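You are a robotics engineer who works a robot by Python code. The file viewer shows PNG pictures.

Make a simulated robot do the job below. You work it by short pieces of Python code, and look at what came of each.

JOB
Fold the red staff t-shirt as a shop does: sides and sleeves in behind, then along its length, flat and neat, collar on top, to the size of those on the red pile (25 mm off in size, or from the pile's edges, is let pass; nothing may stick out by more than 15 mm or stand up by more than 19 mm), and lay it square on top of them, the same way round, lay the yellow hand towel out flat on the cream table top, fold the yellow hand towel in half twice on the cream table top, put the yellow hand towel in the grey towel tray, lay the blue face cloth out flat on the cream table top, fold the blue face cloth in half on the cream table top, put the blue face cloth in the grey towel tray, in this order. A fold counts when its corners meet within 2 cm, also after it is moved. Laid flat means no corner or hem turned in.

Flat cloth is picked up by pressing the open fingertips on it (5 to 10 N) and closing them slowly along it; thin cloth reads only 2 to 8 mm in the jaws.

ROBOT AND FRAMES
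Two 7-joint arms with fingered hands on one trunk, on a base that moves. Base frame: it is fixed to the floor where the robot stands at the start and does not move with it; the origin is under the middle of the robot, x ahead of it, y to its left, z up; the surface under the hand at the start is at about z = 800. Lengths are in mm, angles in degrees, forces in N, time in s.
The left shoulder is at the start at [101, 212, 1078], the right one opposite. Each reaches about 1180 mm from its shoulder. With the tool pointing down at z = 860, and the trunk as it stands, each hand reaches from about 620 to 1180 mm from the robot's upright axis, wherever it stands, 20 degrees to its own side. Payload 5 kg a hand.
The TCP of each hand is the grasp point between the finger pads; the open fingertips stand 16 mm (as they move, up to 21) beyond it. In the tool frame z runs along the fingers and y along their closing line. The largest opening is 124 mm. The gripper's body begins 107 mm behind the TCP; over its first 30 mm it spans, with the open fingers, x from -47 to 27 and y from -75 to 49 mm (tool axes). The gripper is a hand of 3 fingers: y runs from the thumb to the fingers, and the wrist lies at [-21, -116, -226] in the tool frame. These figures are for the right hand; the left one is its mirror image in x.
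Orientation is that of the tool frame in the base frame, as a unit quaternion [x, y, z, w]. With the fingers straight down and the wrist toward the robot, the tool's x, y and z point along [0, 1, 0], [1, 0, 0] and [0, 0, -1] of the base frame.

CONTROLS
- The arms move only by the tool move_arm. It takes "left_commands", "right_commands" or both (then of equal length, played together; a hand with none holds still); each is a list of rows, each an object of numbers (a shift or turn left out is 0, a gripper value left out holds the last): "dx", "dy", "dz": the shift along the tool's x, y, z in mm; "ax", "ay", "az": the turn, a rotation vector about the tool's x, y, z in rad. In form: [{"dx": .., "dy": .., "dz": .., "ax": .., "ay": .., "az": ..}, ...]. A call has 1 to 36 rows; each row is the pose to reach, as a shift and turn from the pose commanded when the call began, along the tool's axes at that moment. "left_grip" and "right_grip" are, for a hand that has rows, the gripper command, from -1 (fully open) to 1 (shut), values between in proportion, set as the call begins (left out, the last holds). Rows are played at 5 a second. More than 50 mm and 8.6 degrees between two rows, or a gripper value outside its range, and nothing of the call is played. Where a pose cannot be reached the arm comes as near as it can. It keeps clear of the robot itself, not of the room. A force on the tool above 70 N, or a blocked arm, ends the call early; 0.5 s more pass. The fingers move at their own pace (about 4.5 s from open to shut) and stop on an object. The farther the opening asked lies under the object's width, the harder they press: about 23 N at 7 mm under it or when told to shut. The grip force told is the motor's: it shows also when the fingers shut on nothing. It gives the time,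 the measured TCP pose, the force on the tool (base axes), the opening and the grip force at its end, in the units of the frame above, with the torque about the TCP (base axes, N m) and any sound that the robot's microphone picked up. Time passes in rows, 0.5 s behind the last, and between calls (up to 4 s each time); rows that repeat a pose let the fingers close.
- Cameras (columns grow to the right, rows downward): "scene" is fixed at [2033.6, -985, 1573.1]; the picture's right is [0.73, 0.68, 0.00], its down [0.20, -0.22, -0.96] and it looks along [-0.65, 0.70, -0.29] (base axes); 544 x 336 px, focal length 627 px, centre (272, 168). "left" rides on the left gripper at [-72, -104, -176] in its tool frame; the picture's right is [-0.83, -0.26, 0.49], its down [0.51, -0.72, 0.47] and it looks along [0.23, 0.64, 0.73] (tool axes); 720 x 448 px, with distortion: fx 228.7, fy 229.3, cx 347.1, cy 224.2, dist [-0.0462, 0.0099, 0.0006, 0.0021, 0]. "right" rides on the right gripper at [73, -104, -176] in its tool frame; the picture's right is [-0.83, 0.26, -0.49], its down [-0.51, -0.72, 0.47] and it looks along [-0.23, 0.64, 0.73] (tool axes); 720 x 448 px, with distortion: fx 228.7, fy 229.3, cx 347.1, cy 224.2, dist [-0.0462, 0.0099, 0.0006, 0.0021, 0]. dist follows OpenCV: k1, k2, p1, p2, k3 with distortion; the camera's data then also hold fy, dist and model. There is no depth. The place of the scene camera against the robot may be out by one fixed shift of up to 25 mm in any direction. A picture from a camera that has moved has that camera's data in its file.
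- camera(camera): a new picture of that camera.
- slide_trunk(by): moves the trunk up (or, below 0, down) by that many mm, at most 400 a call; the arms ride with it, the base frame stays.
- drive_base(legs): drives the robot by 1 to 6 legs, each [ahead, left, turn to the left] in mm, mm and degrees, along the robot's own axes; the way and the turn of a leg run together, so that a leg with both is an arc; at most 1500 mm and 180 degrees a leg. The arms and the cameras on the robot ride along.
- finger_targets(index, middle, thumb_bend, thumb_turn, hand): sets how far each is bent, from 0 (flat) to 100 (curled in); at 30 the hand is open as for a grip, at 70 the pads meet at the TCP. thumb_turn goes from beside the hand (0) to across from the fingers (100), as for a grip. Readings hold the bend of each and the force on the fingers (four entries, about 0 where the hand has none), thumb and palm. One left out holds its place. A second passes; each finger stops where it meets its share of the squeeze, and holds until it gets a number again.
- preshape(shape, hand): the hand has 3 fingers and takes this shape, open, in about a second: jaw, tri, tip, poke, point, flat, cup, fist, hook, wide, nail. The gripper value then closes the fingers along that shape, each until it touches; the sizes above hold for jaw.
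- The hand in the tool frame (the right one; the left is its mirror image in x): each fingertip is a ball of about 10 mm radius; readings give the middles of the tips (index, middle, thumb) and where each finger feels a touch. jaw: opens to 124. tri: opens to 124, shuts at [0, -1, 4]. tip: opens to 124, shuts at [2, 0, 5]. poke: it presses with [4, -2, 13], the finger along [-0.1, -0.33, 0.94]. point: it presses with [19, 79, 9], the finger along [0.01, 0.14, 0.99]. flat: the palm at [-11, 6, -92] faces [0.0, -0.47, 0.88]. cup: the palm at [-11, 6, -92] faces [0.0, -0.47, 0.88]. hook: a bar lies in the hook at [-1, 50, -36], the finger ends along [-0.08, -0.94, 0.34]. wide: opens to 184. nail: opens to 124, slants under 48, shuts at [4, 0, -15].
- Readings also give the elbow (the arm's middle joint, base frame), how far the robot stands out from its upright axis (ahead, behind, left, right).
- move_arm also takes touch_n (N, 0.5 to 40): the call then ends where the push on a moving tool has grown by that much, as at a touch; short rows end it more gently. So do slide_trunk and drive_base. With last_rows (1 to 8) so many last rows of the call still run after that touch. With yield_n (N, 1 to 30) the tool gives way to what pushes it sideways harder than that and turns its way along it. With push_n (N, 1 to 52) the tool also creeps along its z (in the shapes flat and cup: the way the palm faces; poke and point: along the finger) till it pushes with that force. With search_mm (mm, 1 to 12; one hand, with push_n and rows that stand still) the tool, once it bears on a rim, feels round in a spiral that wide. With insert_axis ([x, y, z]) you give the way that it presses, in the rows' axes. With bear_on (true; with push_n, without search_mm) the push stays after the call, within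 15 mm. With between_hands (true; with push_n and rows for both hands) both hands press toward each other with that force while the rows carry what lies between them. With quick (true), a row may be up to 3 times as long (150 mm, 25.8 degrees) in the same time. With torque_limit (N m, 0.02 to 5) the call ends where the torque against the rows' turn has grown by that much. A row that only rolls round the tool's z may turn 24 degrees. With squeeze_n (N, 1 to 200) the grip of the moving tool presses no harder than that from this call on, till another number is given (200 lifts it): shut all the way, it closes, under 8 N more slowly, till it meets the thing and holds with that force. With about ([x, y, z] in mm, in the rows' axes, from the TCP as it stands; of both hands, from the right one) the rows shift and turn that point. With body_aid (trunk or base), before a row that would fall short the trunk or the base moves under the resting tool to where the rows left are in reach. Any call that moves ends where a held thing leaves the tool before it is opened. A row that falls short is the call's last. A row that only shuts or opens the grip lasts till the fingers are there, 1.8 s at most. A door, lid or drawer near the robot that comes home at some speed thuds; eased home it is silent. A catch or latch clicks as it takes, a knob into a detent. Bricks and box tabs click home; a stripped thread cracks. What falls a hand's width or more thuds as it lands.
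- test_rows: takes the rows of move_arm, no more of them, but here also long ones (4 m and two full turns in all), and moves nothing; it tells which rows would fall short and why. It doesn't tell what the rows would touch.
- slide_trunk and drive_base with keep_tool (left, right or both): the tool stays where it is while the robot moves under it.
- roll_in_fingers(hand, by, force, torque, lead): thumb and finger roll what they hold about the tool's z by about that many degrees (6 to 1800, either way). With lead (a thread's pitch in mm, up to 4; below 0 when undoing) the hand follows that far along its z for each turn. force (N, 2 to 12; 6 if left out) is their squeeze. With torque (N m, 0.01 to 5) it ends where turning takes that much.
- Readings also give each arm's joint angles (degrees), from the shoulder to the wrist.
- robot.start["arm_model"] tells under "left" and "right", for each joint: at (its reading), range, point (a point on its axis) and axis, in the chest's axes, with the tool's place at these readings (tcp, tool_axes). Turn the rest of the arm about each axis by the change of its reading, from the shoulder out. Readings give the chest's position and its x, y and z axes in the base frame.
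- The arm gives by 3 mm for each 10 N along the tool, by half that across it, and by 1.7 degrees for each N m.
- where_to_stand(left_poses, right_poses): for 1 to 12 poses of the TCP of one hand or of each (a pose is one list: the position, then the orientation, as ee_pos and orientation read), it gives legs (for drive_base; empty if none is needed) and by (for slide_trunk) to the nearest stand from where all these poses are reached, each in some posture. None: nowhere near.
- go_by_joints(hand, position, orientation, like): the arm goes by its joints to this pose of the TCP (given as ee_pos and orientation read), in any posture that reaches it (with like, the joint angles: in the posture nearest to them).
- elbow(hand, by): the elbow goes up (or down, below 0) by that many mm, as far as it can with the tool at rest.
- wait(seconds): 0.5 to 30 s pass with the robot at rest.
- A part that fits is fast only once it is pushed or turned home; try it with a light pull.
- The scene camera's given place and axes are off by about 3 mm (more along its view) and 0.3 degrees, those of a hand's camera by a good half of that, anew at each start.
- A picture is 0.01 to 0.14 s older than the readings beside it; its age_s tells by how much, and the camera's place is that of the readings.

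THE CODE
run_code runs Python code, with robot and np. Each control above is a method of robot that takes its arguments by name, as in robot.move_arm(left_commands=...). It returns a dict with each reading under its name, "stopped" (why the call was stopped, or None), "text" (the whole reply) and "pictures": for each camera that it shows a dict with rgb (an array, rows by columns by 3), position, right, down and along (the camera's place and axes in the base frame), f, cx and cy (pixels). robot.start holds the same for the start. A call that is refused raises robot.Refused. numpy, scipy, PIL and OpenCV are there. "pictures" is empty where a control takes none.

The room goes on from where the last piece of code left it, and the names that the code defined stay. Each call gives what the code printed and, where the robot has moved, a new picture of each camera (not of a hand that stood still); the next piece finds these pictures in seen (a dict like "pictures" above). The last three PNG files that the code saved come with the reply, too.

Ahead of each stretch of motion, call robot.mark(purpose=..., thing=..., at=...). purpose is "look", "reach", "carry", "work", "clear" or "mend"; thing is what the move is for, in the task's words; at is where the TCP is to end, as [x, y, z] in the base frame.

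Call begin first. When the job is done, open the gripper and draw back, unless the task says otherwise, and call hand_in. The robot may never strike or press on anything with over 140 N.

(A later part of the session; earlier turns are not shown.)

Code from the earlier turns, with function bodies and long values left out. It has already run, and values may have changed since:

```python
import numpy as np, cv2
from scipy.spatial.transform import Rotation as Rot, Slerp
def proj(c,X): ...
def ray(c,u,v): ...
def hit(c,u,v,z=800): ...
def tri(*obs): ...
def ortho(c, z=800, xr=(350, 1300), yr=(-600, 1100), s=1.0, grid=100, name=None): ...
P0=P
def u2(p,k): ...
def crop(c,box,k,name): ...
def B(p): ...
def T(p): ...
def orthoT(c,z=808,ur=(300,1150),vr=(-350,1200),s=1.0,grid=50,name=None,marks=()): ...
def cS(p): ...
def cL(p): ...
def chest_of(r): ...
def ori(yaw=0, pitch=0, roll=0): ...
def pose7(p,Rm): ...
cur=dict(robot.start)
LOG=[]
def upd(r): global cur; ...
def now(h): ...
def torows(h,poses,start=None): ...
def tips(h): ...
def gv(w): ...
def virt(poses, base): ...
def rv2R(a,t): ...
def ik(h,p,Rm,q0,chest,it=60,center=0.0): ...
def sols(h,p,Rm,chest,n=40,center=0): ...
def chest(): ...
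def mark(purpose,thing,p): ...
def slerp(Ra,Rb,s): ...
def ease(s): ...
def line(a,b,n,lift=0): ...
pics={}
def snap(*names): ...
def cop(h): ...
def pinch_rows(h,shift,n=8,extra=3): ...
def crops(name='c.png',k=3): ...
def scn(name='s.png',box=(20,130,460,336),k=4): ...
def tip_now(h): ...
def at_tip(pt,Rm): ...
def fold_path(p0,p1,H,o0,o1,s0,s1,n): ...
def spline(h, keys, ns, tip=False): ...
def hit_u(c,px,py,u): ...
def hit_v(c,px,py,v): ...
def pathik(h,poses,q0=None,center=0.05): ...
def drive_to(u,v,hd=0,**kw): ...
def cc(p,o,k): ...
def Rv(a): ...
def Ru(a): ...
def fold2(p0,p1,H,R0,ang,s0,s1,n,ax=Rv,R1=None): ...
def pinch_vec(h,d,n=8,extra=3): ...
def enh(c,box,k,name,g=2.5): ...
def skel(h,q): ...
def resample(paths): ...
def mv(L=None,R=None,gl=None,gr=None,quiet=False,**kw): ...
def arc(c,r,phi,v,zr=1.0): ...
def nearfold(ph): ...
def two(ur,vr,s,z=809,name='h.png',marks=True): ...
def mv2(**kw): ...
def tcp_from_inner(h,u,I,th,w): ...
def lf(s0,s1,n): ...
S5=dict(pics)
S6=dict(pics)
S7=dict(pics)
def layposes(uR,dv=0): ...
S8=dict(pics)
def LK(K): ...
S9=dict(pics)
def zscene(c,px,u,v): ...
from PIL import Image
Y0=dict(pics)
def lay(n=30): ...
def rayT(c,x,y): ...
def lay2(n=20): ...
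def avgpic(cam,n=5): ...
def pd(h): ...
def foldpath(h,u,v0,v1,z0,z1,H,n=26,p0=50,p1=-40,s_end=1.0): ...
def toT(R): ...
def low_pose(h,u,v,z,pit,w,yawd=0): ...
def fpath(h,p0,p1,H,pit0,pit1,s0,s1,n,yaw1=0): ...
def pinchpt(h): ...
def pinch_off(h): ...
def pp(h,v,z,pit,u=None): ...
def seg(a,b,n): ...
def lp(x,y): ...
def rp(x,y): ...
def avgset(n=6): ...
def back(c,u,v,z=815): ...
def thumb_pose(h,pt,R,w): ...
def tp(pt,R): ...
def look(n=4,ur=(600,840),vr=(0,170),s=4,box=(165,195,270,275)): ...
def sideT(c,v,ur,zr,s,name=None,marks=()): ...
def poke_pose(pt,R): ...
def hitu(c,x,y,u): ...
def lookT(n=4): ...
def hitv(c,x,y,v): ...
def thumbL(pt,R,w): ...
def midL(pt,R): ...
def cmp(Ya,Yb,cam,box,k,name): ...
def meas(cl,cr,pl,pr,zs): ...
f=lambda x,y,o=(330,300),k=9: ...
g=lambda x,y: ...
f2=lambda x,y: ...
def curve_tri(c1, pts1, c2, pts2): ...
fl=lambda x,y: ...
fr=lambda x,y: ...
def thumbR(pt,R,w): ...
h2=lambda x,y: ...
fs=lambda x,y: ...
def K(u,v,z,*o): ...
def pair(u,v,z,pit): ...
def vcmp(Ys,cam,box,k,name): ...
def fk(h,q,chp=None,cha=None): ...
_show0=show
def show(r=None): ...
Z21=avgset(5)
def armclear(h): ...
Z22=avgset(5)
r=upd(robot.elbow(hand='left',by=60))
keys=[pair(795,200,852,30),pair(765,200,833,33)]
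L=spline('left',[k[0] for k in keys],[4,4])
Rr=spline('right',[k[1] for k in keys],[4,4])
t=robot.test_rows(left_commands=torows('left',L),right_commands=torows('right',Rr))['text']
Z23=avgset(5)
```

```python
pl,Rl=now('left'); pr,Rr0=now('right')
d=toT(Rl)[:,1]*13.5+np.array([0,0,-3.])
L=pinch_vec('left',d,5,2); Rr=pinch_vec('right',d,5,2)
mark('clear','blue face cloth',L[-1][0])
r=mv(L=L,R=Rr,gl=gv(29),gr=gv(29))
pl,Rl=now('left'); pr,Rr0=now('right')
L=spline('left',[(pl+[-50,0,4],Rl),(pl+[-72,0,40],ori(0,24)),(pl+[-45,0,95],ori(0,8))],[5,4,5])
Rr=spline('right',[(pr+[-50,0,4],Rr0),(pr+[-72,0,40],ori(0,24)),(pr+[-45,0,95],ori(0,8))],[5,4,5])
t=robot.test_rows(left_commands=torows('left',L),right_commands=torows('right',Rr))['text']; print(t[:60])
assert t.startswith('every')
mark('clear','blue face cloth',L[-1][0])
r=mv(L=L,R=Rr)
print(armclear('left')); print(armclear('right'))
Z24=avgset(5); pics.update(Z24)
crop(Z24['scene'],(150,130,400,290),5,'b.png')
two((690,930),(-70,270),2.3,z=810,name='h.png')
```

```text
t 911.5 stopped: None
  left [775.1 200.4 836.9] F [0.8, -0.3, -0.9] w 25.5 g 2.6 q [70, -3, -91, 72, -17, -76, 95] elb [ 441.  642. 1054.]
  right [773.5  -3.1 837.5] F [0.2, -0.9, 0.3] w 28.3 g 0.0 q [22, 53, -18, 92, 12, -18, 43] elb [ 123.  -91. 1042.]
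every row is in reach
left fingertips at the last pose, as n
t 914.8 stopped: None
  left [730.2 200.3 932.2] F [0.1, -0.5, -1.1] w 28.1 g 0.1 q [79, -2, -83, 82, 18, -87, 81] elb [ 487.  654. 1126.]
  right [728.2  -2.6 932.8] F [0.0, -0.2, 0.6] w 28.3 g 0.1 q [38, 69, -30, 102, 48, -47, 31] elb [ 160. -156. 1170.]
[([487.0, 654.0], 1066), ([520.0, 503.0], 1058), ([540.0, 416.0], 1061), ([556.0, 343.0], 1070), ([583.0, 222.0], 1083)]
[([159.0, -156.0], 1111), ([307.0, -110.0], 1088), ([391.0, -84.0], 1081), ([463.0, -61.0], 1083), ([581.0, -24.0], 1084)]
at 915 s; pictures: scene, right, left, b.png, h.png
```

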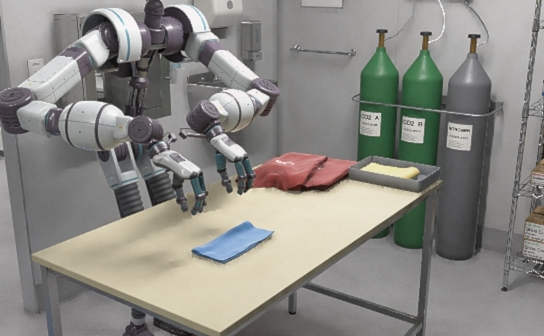

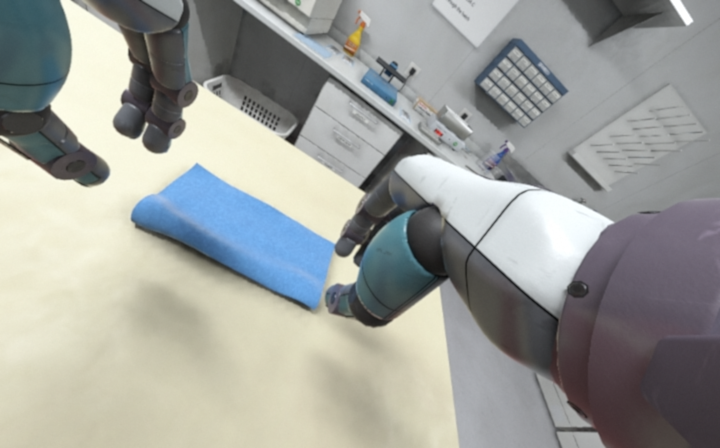

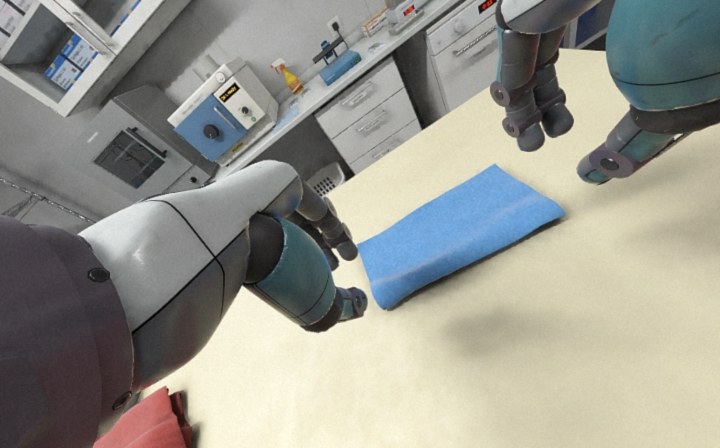

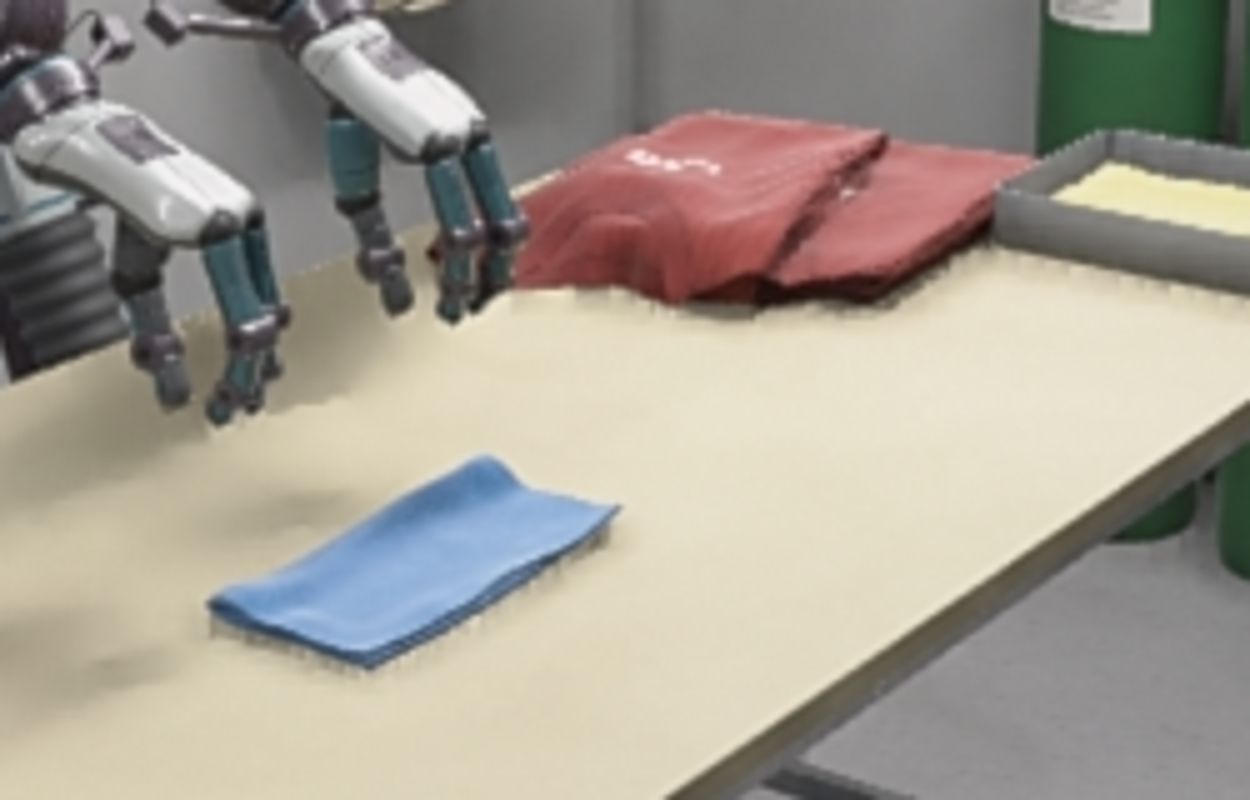

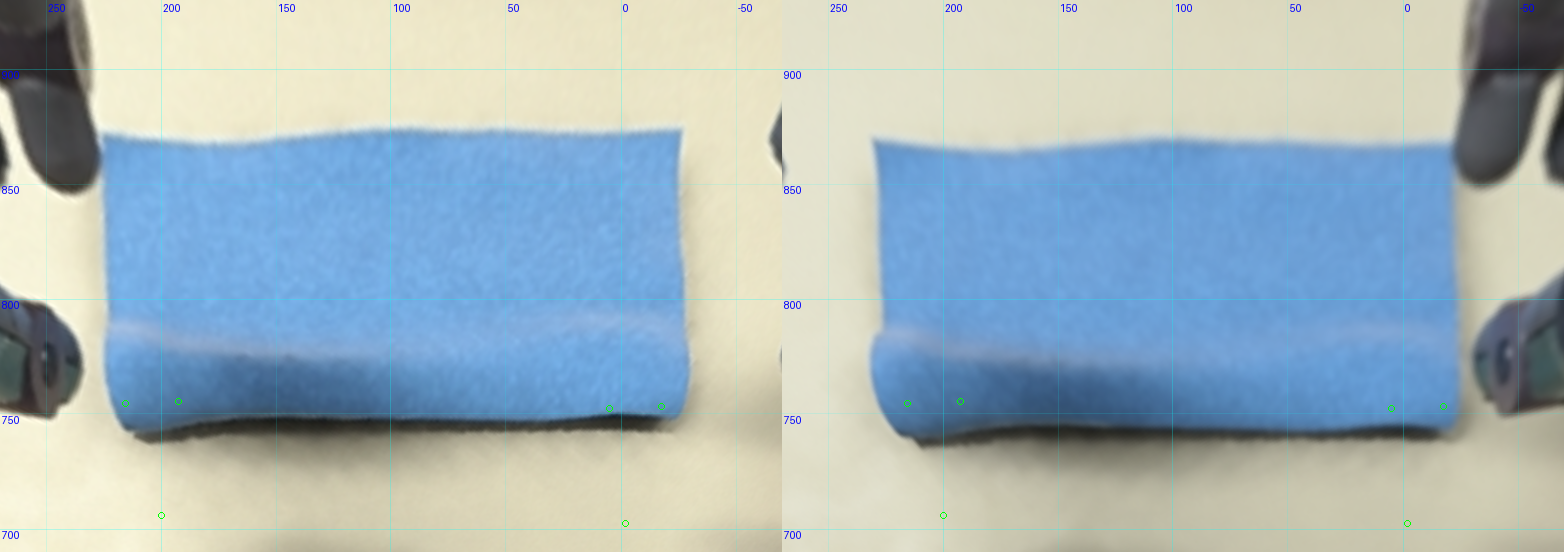

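```python
for n_ in ['P','P0','S','S1','S2','S3','S4','S5','S6','S7','S8','S9','Y0','Y1']:
    o_=globals()[n_]
    if isinstance(o_,dict): print(n_,{k:(T(v['position']).round(0).tolist() if isinstance(v,dict) and 'position' in v else '?') for k,v in o_.items()})
    else: print(n_,type(o_))
st0=robot.start['pictures']
vcmp([st0,S9,Z24],'scene',(222,142,368,202),8,'c.png')
```

```text
P <class 'list'>
P0 {'scene': [1894.0, -1232.0, 1573.0], 'right': [545.0, 131.0, 1243.0], 'left': [395.0, 385.0, 1252.0]}
S {'scene': [1894.0, -1232.0, 1573.0], 'left': [577.0, 976.0, 1163.0], 'right': [393.0, 765.0, 1164.0]}
S1 {'scene': [1894.0, -1232.0, 1573.0], 'left': [363.0, 352.0, 1076.0], 'right': [417.0, -131.0, 1008.0]}
S2 {'scene': [1894.0, -1232.0, 1573.0], 'left': [725.0, 369.0, 1088.0], 'right': [549.0, -133.0, 1059.0]}
S3 {'scene': [1894.0, -1232.0, 1573.0], 'left': [756.0, 322.0, 1061.0], 'right': [548.0, -315.0, 1062.0]}
S4 {'scene': [1894.0, -1232.0, 1573.0], 'left': [698.0, -117.0, 1041.0], 'right': [544.0, -318.0, 1037.0]}
S5 {'scene': [1894.0, -1232.0, 1573.0], 'left': [692.0, 481.0, 1073.0], 'right': [529.0, 248.0, 1107.0]}
S6 {'scene': [1894.0, -1232.0, 1573.0], 'left': [738.0, 105.0, 1071.0], 'right': [567.0, -116.0, 1037.0]}
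S7 {'scene': [1894.0, -1232.0, 1573.0], 'left': [657.0, 38.0, 1408.0], 'right': [474.0, -167.0, 1409.0]}
S8 {'scene': [1894.0, -1232.0, 1573.0], 'left': [579.0, 555.0, 1367.0], 'right': [395.0, 344.0, 1366.0]}
S9 {'scene': [1894.0, -1232.0, 1573.0], 'left': [577.0, 976.0, 1163.0], 'right': [393.0, 765.0, 1164.0]}
Y0 {'scene': [1894.0, -1232.0, 1573.0], 'left': [665.0, 828.0, 1187.0], 'right': [647.0, 562.0, 1186.0]}
Y1 {'scene': [1894.0, -1232.0, 1573.0], 'left': [656.0, 859.0, 1071.0], 'right': [772.0, 498.0, 1067.0]}
at 915 s; pictures: c.png
```

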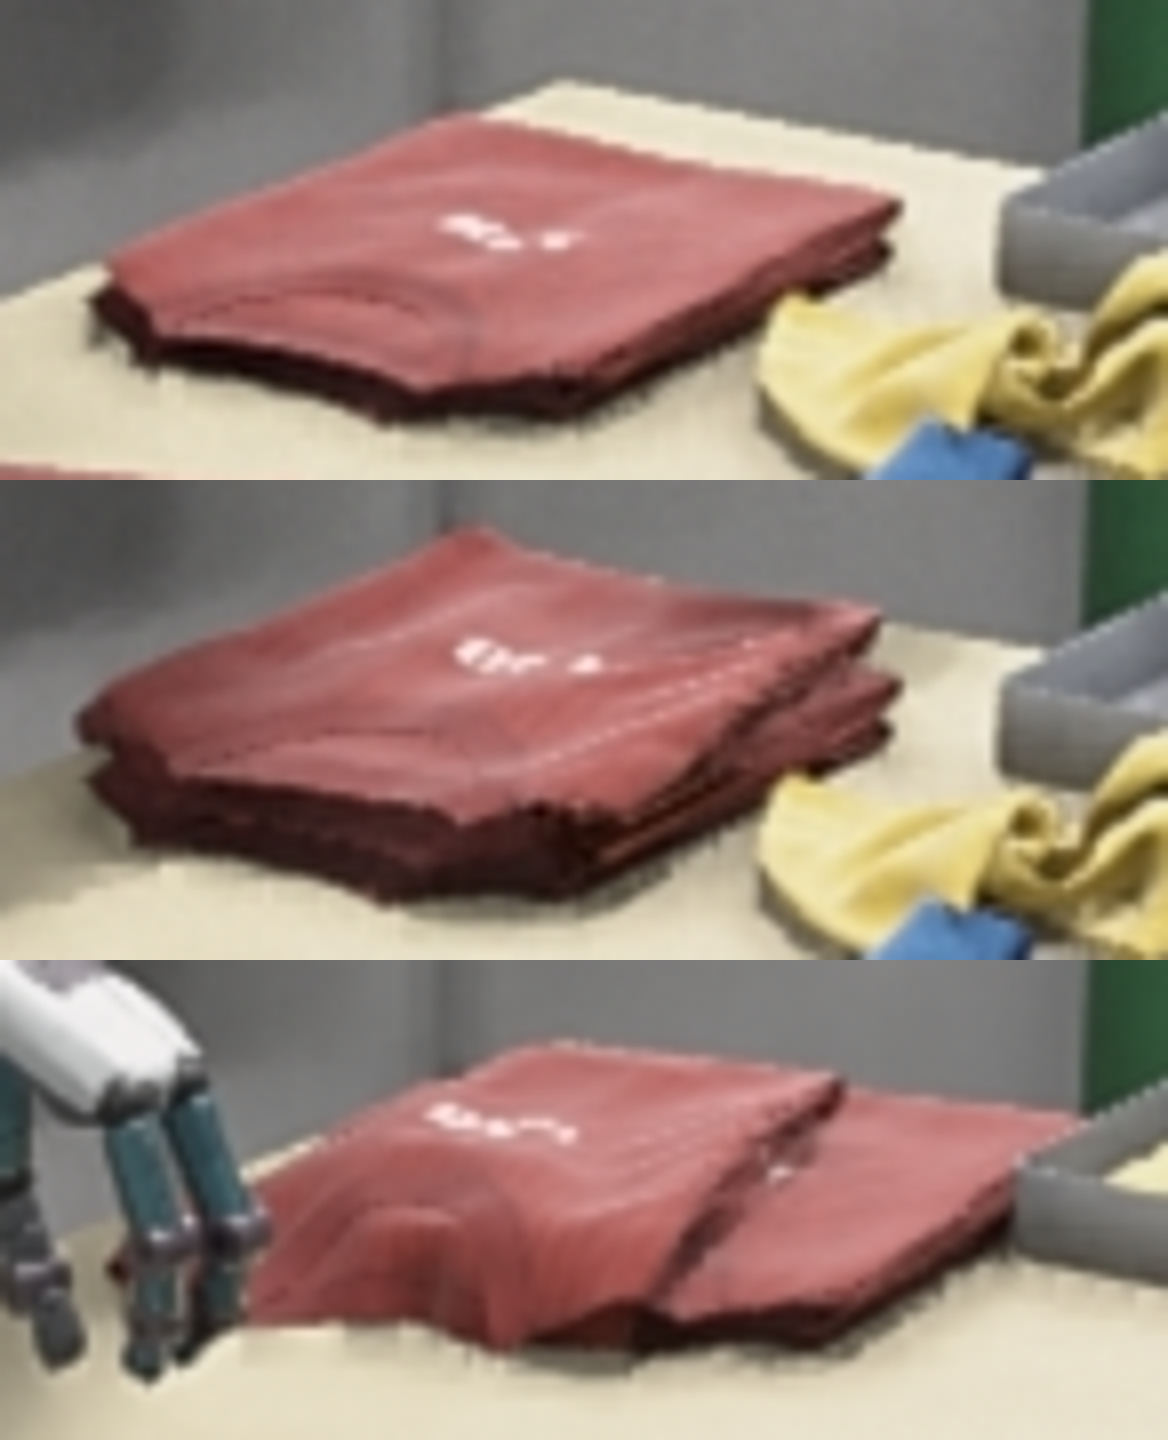

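```python
L=spline('left',[K(700,450,1010,-10,5),K(650,800,1020,-35,0)],[8,10])
Rr=spline('right',[K(700,200,1000,10,5),K(630,500,1010,45,0)],[8,10])
t=robot.test_rows(left_commands=torows('left',L),right_commands=torows('right',Rr))['text']; print(t[:300])
assert t.startswith('every')
mark('mend','red pile',L[-1][0])
r=mv(L=L,R=Rr,gl=gv(60),gr=gv(60))
print(armclear('left')); print(armclear('right'))
Z25=avgset(5); pics.update(Z25)
two((330,830),(430,1070),1.25,z=845,name='h.png')
a=orthoT(S9['left'],860,(330,830),(430,1070),1.25); b=orthoT(S9['right'],860,(330,830),(430,1070),1.25)
I=Image.new('RGB',(a.width*2,a.height)); I.paste(a,(0,0)); I.paste(b,(a.width,0)); I.save('a.png')
```

```text
every row is in reach
left fingertips at the last pose, as now bent (base frame): [[564.0, 857.0, 1016.0], [575.0, 878.0, 1016.0], [524.0, 887.0, 1018.0]]
right fingertips at the last pose, as now bent (base frame): [[570.0, 599.0, 1005.0], [589.0, 585.0, 1005.0], [546.0, 554.0, 1006.0]]
t 918.9 stopped: None
  left [ 652.1  800.2 1021.3] F [0.4, -0.2, -0.7] w 57.2 g 0.0 q [79, 73, -70, 116, 75, -51, 9] elb [ 218. 1154. 1270.]
  right [ 629.5  500.5 1009.2] F [0.1, -0.3, 0.9] w 57.4 g 0.0 q [62, 34, -51, 119, 49, -80, 20] elb [ 373.   39. 1067.]
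[([219.0, 1153.0], 1210), ([341.0, 1059.0], 1190), ([412.0, 1005.0], 1185), ([471.0, 959.0], 1188), ([570.0, 884.0], 1192)]
[([374.0, 40.0], 1008), ([440.0, 167.0], 1054), ([478.0, 240.0], 1088), ([510.0, 302.0], 1123), ([563.0, 404.0], 1180)]
at 919 s; pictures: scene, right, left, h.png, a.png
```

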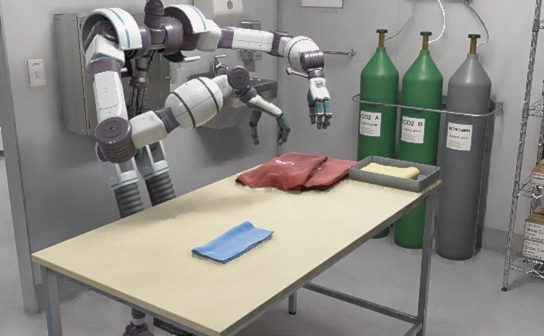

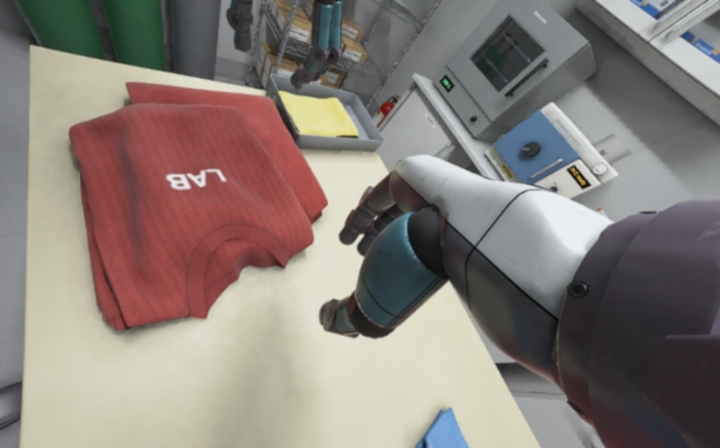

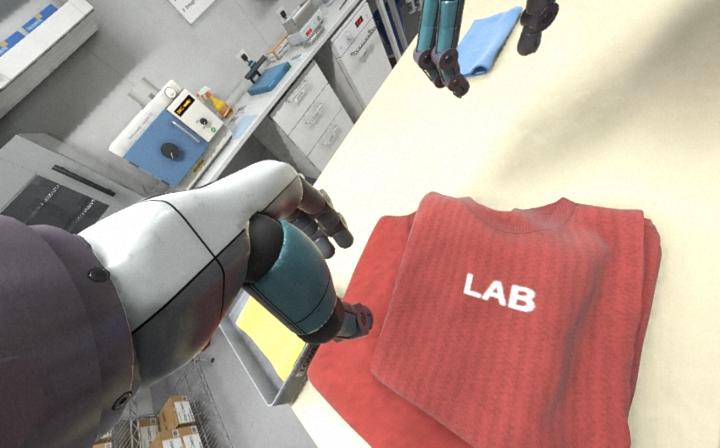

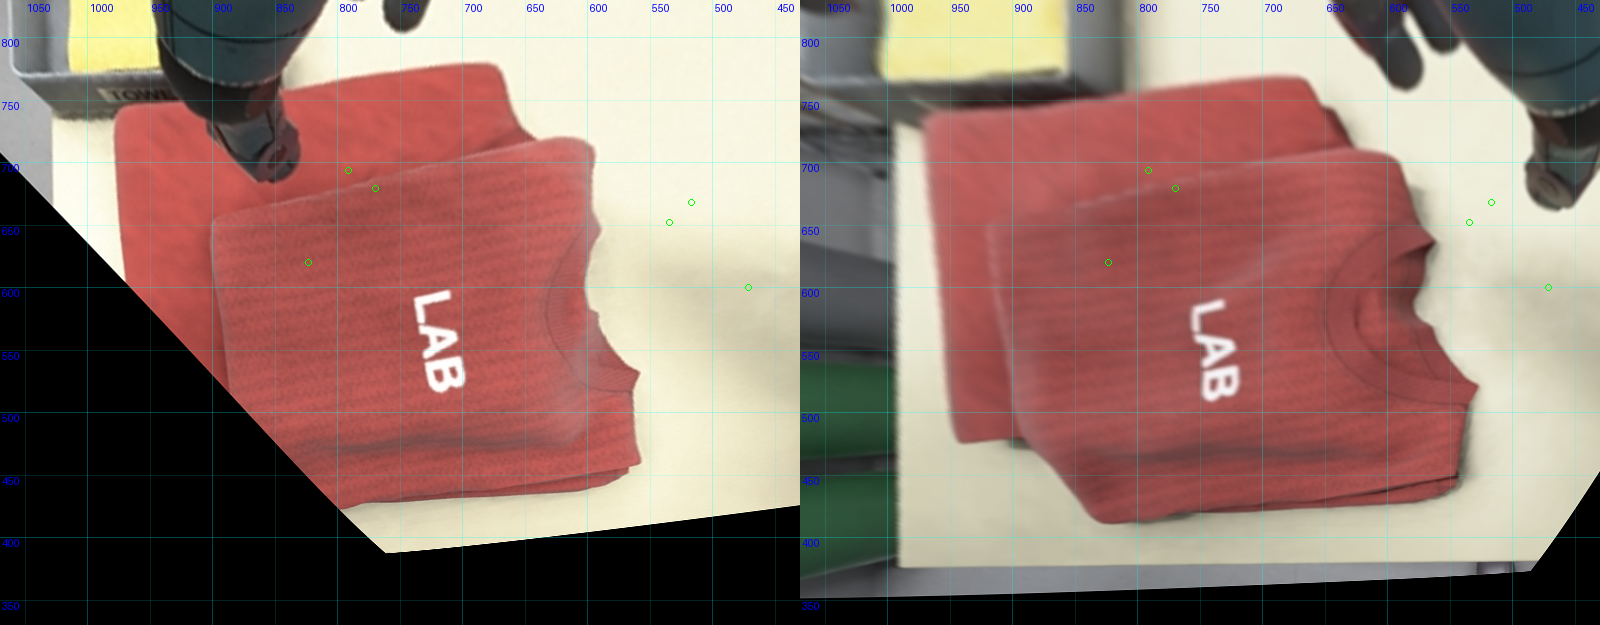

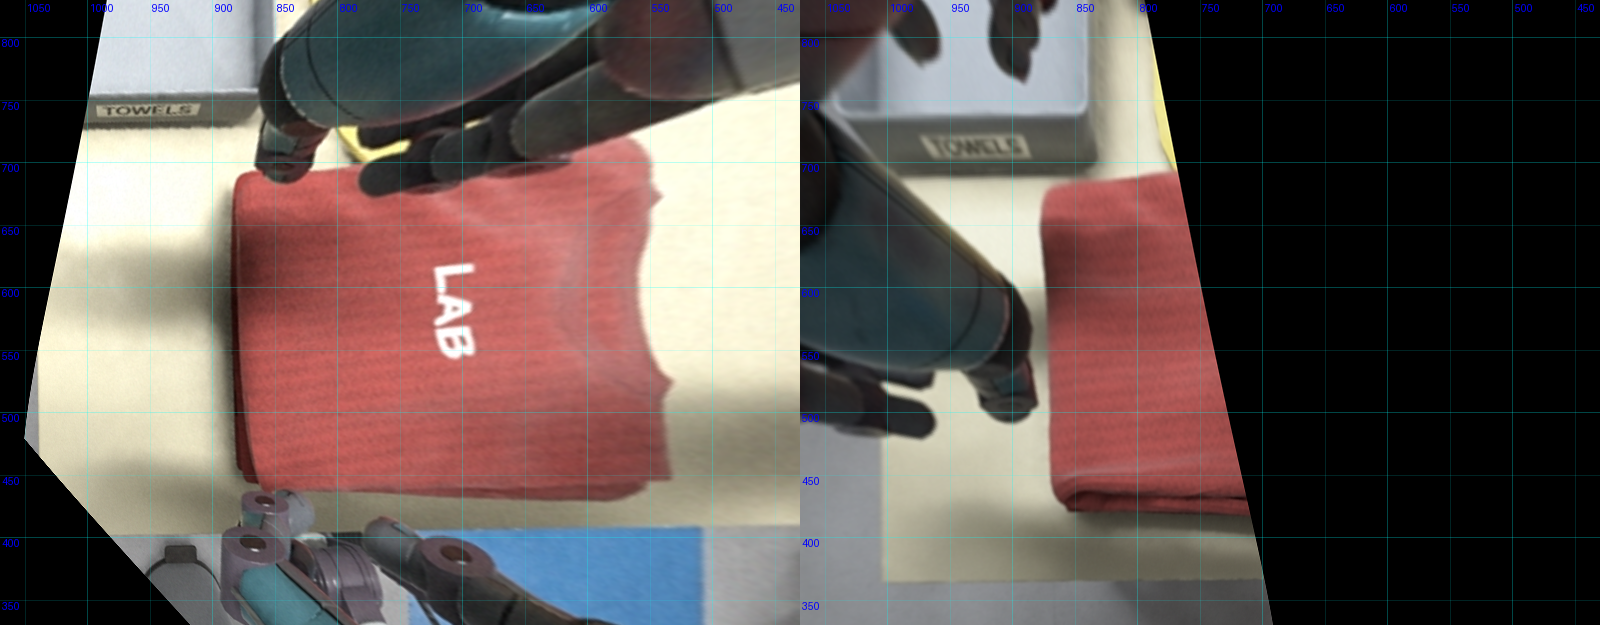

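```python
def ypr(q):
    M=toT(Rot.from_quat(q).as_matrix())@np.array([[0,1,0],[1,0,0],[0,0,-1.]])
    y,p_,r_=Rot.from_matrix(M).as_euler('ZYX',degrees=True); return [round(y),round(-p_),round(r_)]
idx=[i for i,l in enumerate(LOG) if 'left_ee_pos' in l]
first=None
for i in idx:
    l=LOG[i]
    if T(l['left_ee_pos'])[2]>1180 and l['clock']>60 and first is None: first=i
print(first,len(LOG))
for i in range(max(0,first-10),first+16):
    l=LOG[i]
    if 'left_ee_pos' not in l: continue
    x,y,hd=l['robot x, y, heading']
    print(i,l['clock'],'L',T(l['left_ee_pos']).round().astype(int).tolist(),ypr(l['left_orientation']),l['left_gripper_width'],'R',T(l['right_ee_pos']).round().astype(int).tolist(),ypr(l['right_orientation']),l['right_gripper_width'],'base',T((x,y,0)).round()[:2],round(hd-7.2),'tr',l['trunk travel left (down, up)'][1],'eL',T(l['left_elbow']).round().astype(int).tolist(),'eR',T(l['right_elbow']).round().astype(int).tolist())
```

```text
112 311
102 275.6 L [817, -202, 1011] [-89, -24, 1] 0.0 R [648, -205, 1007] [92, 35, -1] 0.0 base [ 98. -85.] 0 tr 98.0 eL [631, 202, 1207] eR [322, -690, 1052]
103 281.2 L [778, 272, 943] [-86, 30, 0] 0.0 R [605, 267, 944] [93, -28, -1] 0.0 base [ 98. -85.] 0 tr 98.0 eL [345, 539, 1109] eR [617, -172, 1196]
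104 283.7 L [777, 311, 843] [-86, 42, 0] 0.0 R [598, 302, 844] [94, -41, 0] 0.0 base [ 98. -85.] 0 tr 98.0 eL [356, 505, 1050] eR [560, -74, 1128]
105 284.8 L [777, 326, 841] [-86, 40, 0] 0.0 R [598, 318, 840] [94, -32, 0] 0.0 base [ 98. -85.] 0 tr 98.0 eL [357, 507, 1054] eR [567, -98, 1114]
106 287.7 L [776, 348, 922] [-86, 12, 0] 22.6 R [595, 341, 922] [94, -5, 0] 23.0 base [ 98. -85.] 0 tr 98.0 eL [344, 551, 1142] eR [606, -196, 1129]
107 290.6 L [814, 33, 880] [-87, -9, 0] 31.0 R [630, 20, 879] [94, 9, 0] 31.5 base [ 98. -85.] 0 tr 98.0 eL [506, 414, 1100] eR [520, -548, 1083]
108 292.0 L [807, 44, 825] [-86, -9, 0] 31.0 R [624, 30, 825] [93, 9, 0] 31.5 base [ 98. -85.] 0 tr 98.0 eL [491, 416, 1077] eR [512, -537, 1054]
109 293.5 L [807, 45, 821] [-86, -9, 0] 32.7 R [623, 29, 822] [93, 9, 0] 31.7 base [ 98. -85.] 0 tr 98.0 eL [490, 416, 1075] eR [511, -537, 1052]
110 296.2 L [806, 58, 822] [-86, -9, 0] 0.0 R [623, 44, 823] [93, 9, 0] 3.4 base [ 98. -85.] 0 tr 98.0 eL [484, 424, 1077] eR [516, -526, 1048]
111 297.8 L [803, 67, 896] [-87, -6, 0] 0.0 R [617, 54, 897] [93, 6, 0] 3.0 base [ 98. -85.] 0 tr 98.0 eL [480, 443, 1100] eR [544, -513, 1086]
112 301.8 L [729, -65, 1230] [-90, 0, 0] 0.0 R [546, -63, 1232] [90, 0, 0] 2.9 base [ 98. -85.] 0 tr 98.0 eL [566, 383, 1232] eR [544, -584, 1283]
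113 304.9 L [729, -121, 1191] [-90, 0, 0] 0.0 R [545, -120, 1190] [90, 0, 0] 2.9 base [ 98. -85.] 0 tr 98.0 eL [582, 352, 1214] eR [492, -641, 1248]
114 310.2 L [651, 450, 1191] [-90, 0, 0] 0.0 R [466, 451, 1190] [90, 0, 0] 2.9 base [ 21. 486.] 0 tr 97.0 eL [504, 922, 1214] eR [415, -71, 1248]
115 316.2 L [655, 671, 1047] [-90, 10, 0] 0.0 R [470, 671, 1046] [90, -10, 0] 2.9 base [ 21. 486.] 0 tr 97.0 eL [335, 1081, 1138] eR [545, 163, 1208]
116 321.2 L [652, 779, 984] [-90, 21, 0] 0.0 R [467, 780, 986] [90, -20, 0] 2.9 base [ 21. 486.] 0 tr 97.0 eL [258, 1119, 1127] eR [556, 310, 1205]
117 328.0 L [650, 863, 876] [-90, 38, -1] 0.0 R [465, 863, 875] [90, -38, 0] 2.9 base [ 21. 486.] 0 tr 97.0 eL [237, 1104, 1074] eR [501, 470, 1145]
118 331.7 L [650, 871, 987] [-90, 0, 0] 24.9 R [464, 870, 988] [90, 0, 0] 25.1 base [ 21. 486.] 0 tr 97.0 eL [255, 1132, 1163] eR [547, 318, 1162]
119 333.3 L [669, 843, 880] [-90, 0, 0] 24.9 R [447, 835, 880] [90, 0, 0] 25.1 base [ 21. 486.] 0 tr 97.0 eL [273, 1109, 1121] eR [528, 279, 1100]
120 335.1 L [667, 843, 865] [-90, 0, 0] 25.3 R [446, 836, 865] [90, 0, 0] 21.9 base [ 21. 486.] 0 tr 96.0 eL [272, 1109, 1115] eR [525, 279, 1090]
121 337.4 L [667, 842, 864] [-90, 0, 0] 22.4 R [446, 837, 862] [90, 0, 0] 21.1 base [ 21. 486.] 0 tr 96.0 eL [272, 1108, 1114] eR [523, 281, 1087]
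122 338.9 L [669, 844, 944] [-90, 0, -1] 22.4 R [448, 835, 945] [90, -1, 0] 25.3 base [ 21. 486.] 0 tr 96.0 eL [278, 1113, 1138] eR [541, 286, 1135]
123 342.4 L [790, 850, 1010] [-25, 0, 0] 40.3 R [771, 540, 1009] [25, 0, 0] 45.0 base [ 21. 486.] 0 tr 96.0 eL [301, 1108, 1157] eR [505, 67, 1179]
124 345.2 L [738, 761, 895] [-85, 0, 0] 37.4 R [878, 566, 891] [68, 0, 0] 34.4 base [ 21. 486.] 0 tr 96.0 eL [345, 1058, 1097] eR [525, 155, 1133]
125 346.8 L [738, 751, 827] [-85, 0, 0] 37.4 R [880, 565, 828] [68, 0, 0] 34.4 base [ 21. 486.] 0 tr 96.0 eL [343, 1045, 1072] eR [516, 168, 1099]
126 348.5 L [738, 750, 820] [-85, 0, 0] 35.0 R [878, 565, 819] [68, 0, 0] 35.3 base [ 21. 486.] 0 tr 96.0 eL [343, 1043, 1068] eR [515, 171, 1096]
127 350.9 L [740, 737, 820] [-85, 0, 0] 0.0 R [882, 579, 820] [68, 0, 0] 0.0 base [ 21. 486.] 0 tr 96.0 eL [349, 1036, 1065] eR [518, 185, 1096]
at 919 s; pictures: none, as the robot has not moved
```

```python
I=Image.new('RGB',(1440,896)); 
for j,(Y_,c_) in enumerate([(S8,'left'),(S8,'right'),(S9,'left'),(S9,'right')]): I.paste(Image.fromarray(Y_[c_]['rgb']),((j%2)*720,(j//2)*448))
I.save('a.png')
I=Image.new('RGB',(1632,672))
for j,Y_ in enumerate([S5,S6,S7,S8,S9,Y0]): I.paste(Image.fromarray(Y_['scene']['rgb']),((j%3)*544,(j//3)*336))
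I.save('b.png')
a=orthoT(P0['left'],845,(330,830),(430,1070),1.25); b=orthoT(S8['left'],845,(330,830),(430,1070),1.25)
I=Image.new('RGB',(a.width*2,a.height)); I.paste(a,(0,0)); I.paste(b,(a.width,0)); I.save('c.png')
```

```text
at 919 s; pictures: a.png, b.png, c.png
```

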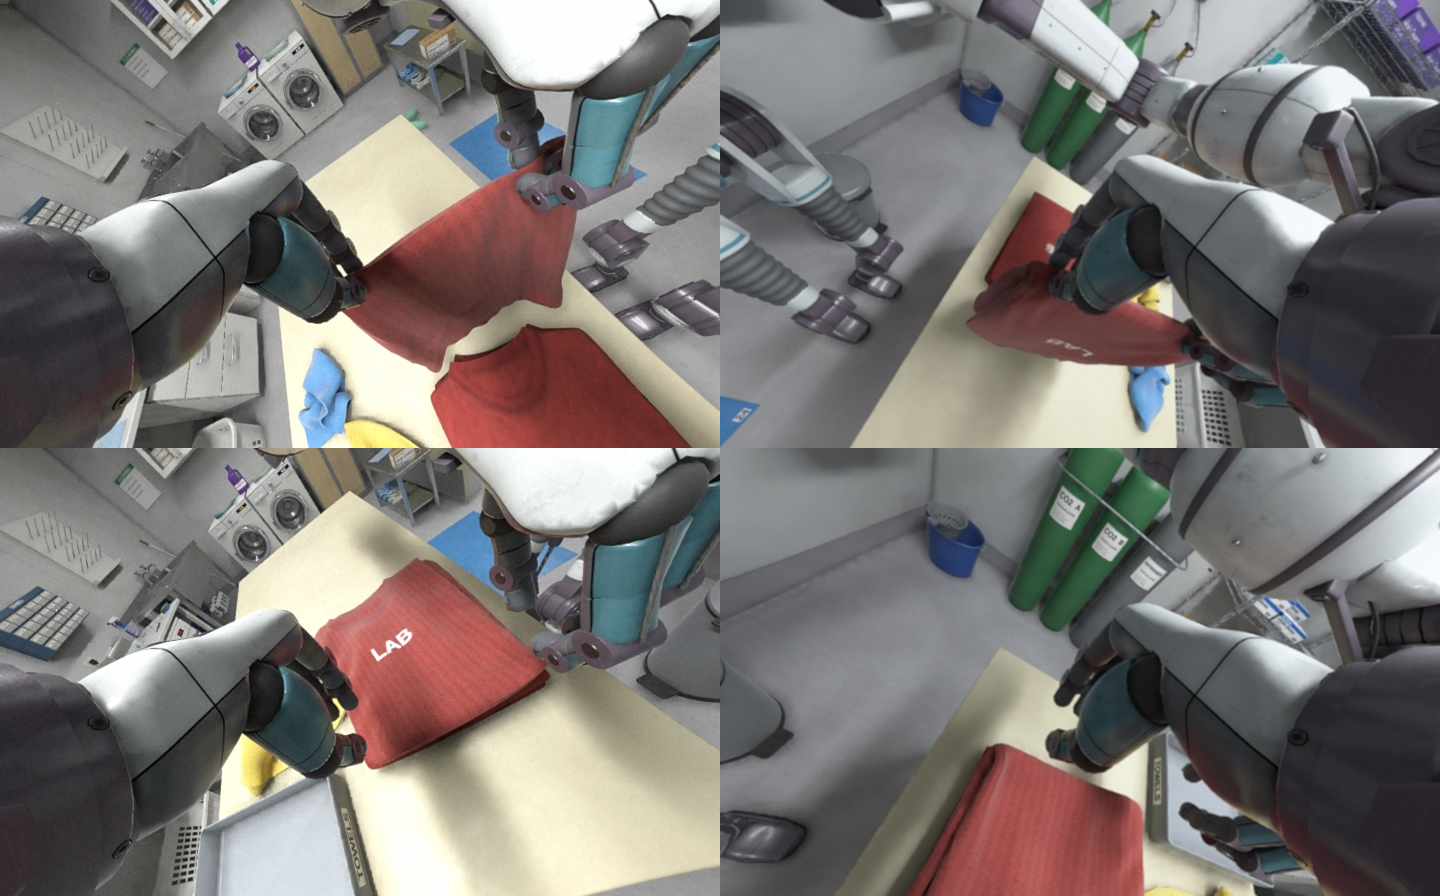

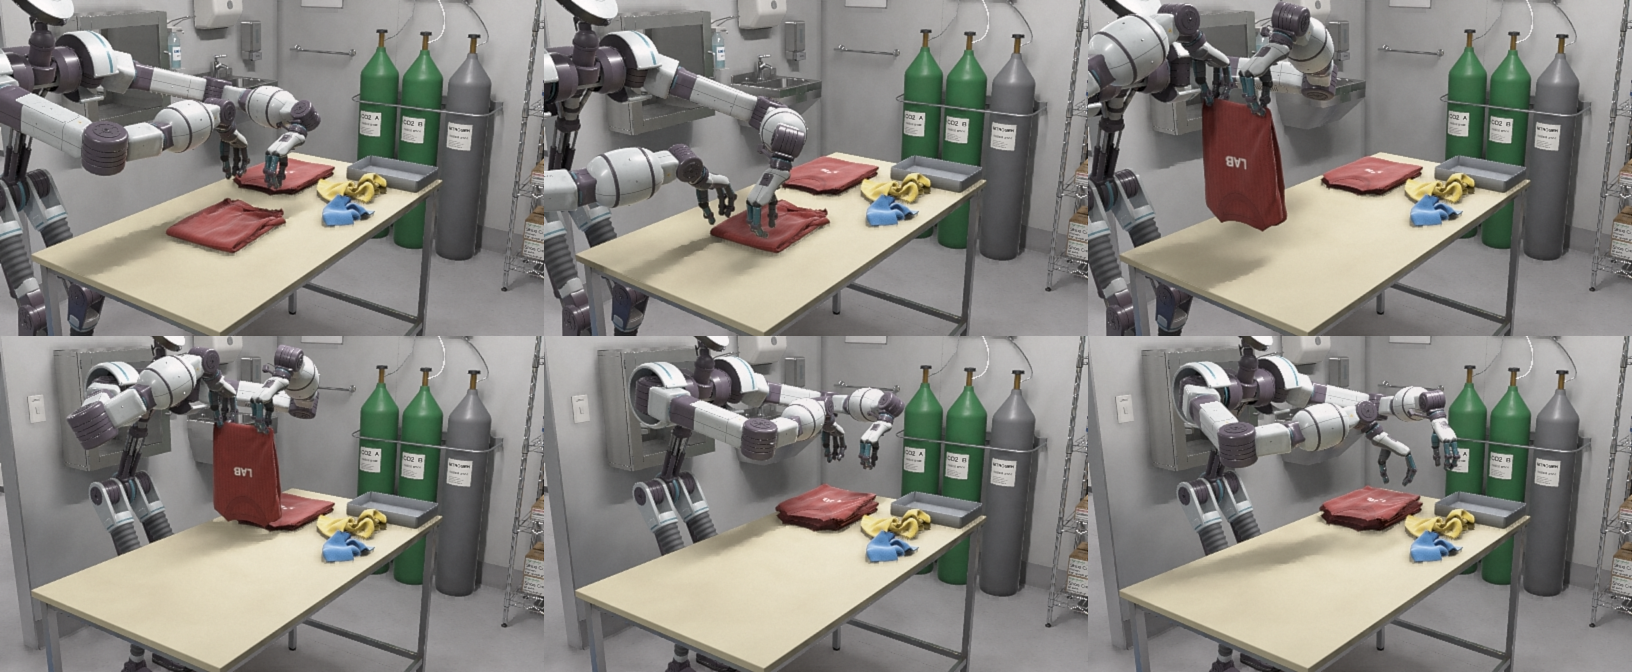

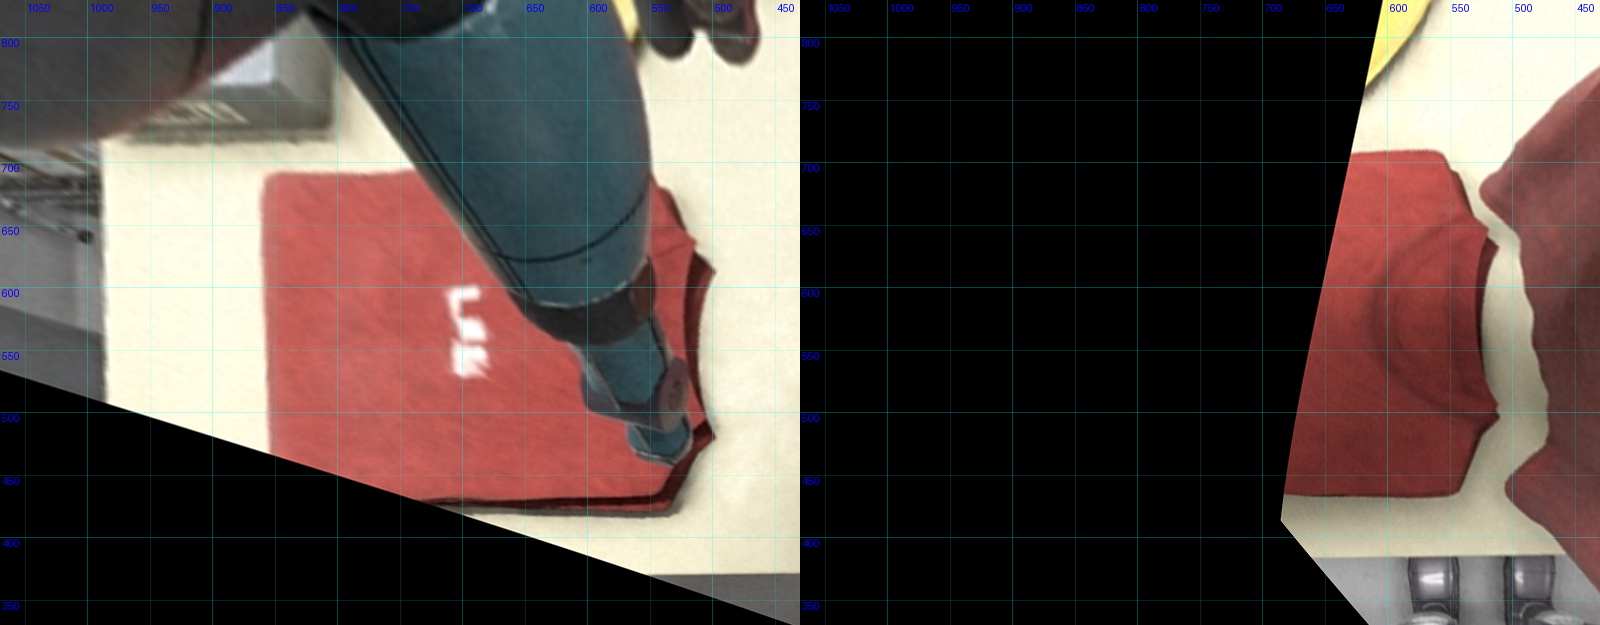

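```python
crop(Z25['right'],(50,60,350,350),4,'a.png'); crop(Z25['left'],(290,170,690,448),4,'b.png')
two((380,810),(500,1010),1.55,z=838,name='h.png',marks=False)
```

```text
at 919 s; pictures: a.png, b.png, h.png
```

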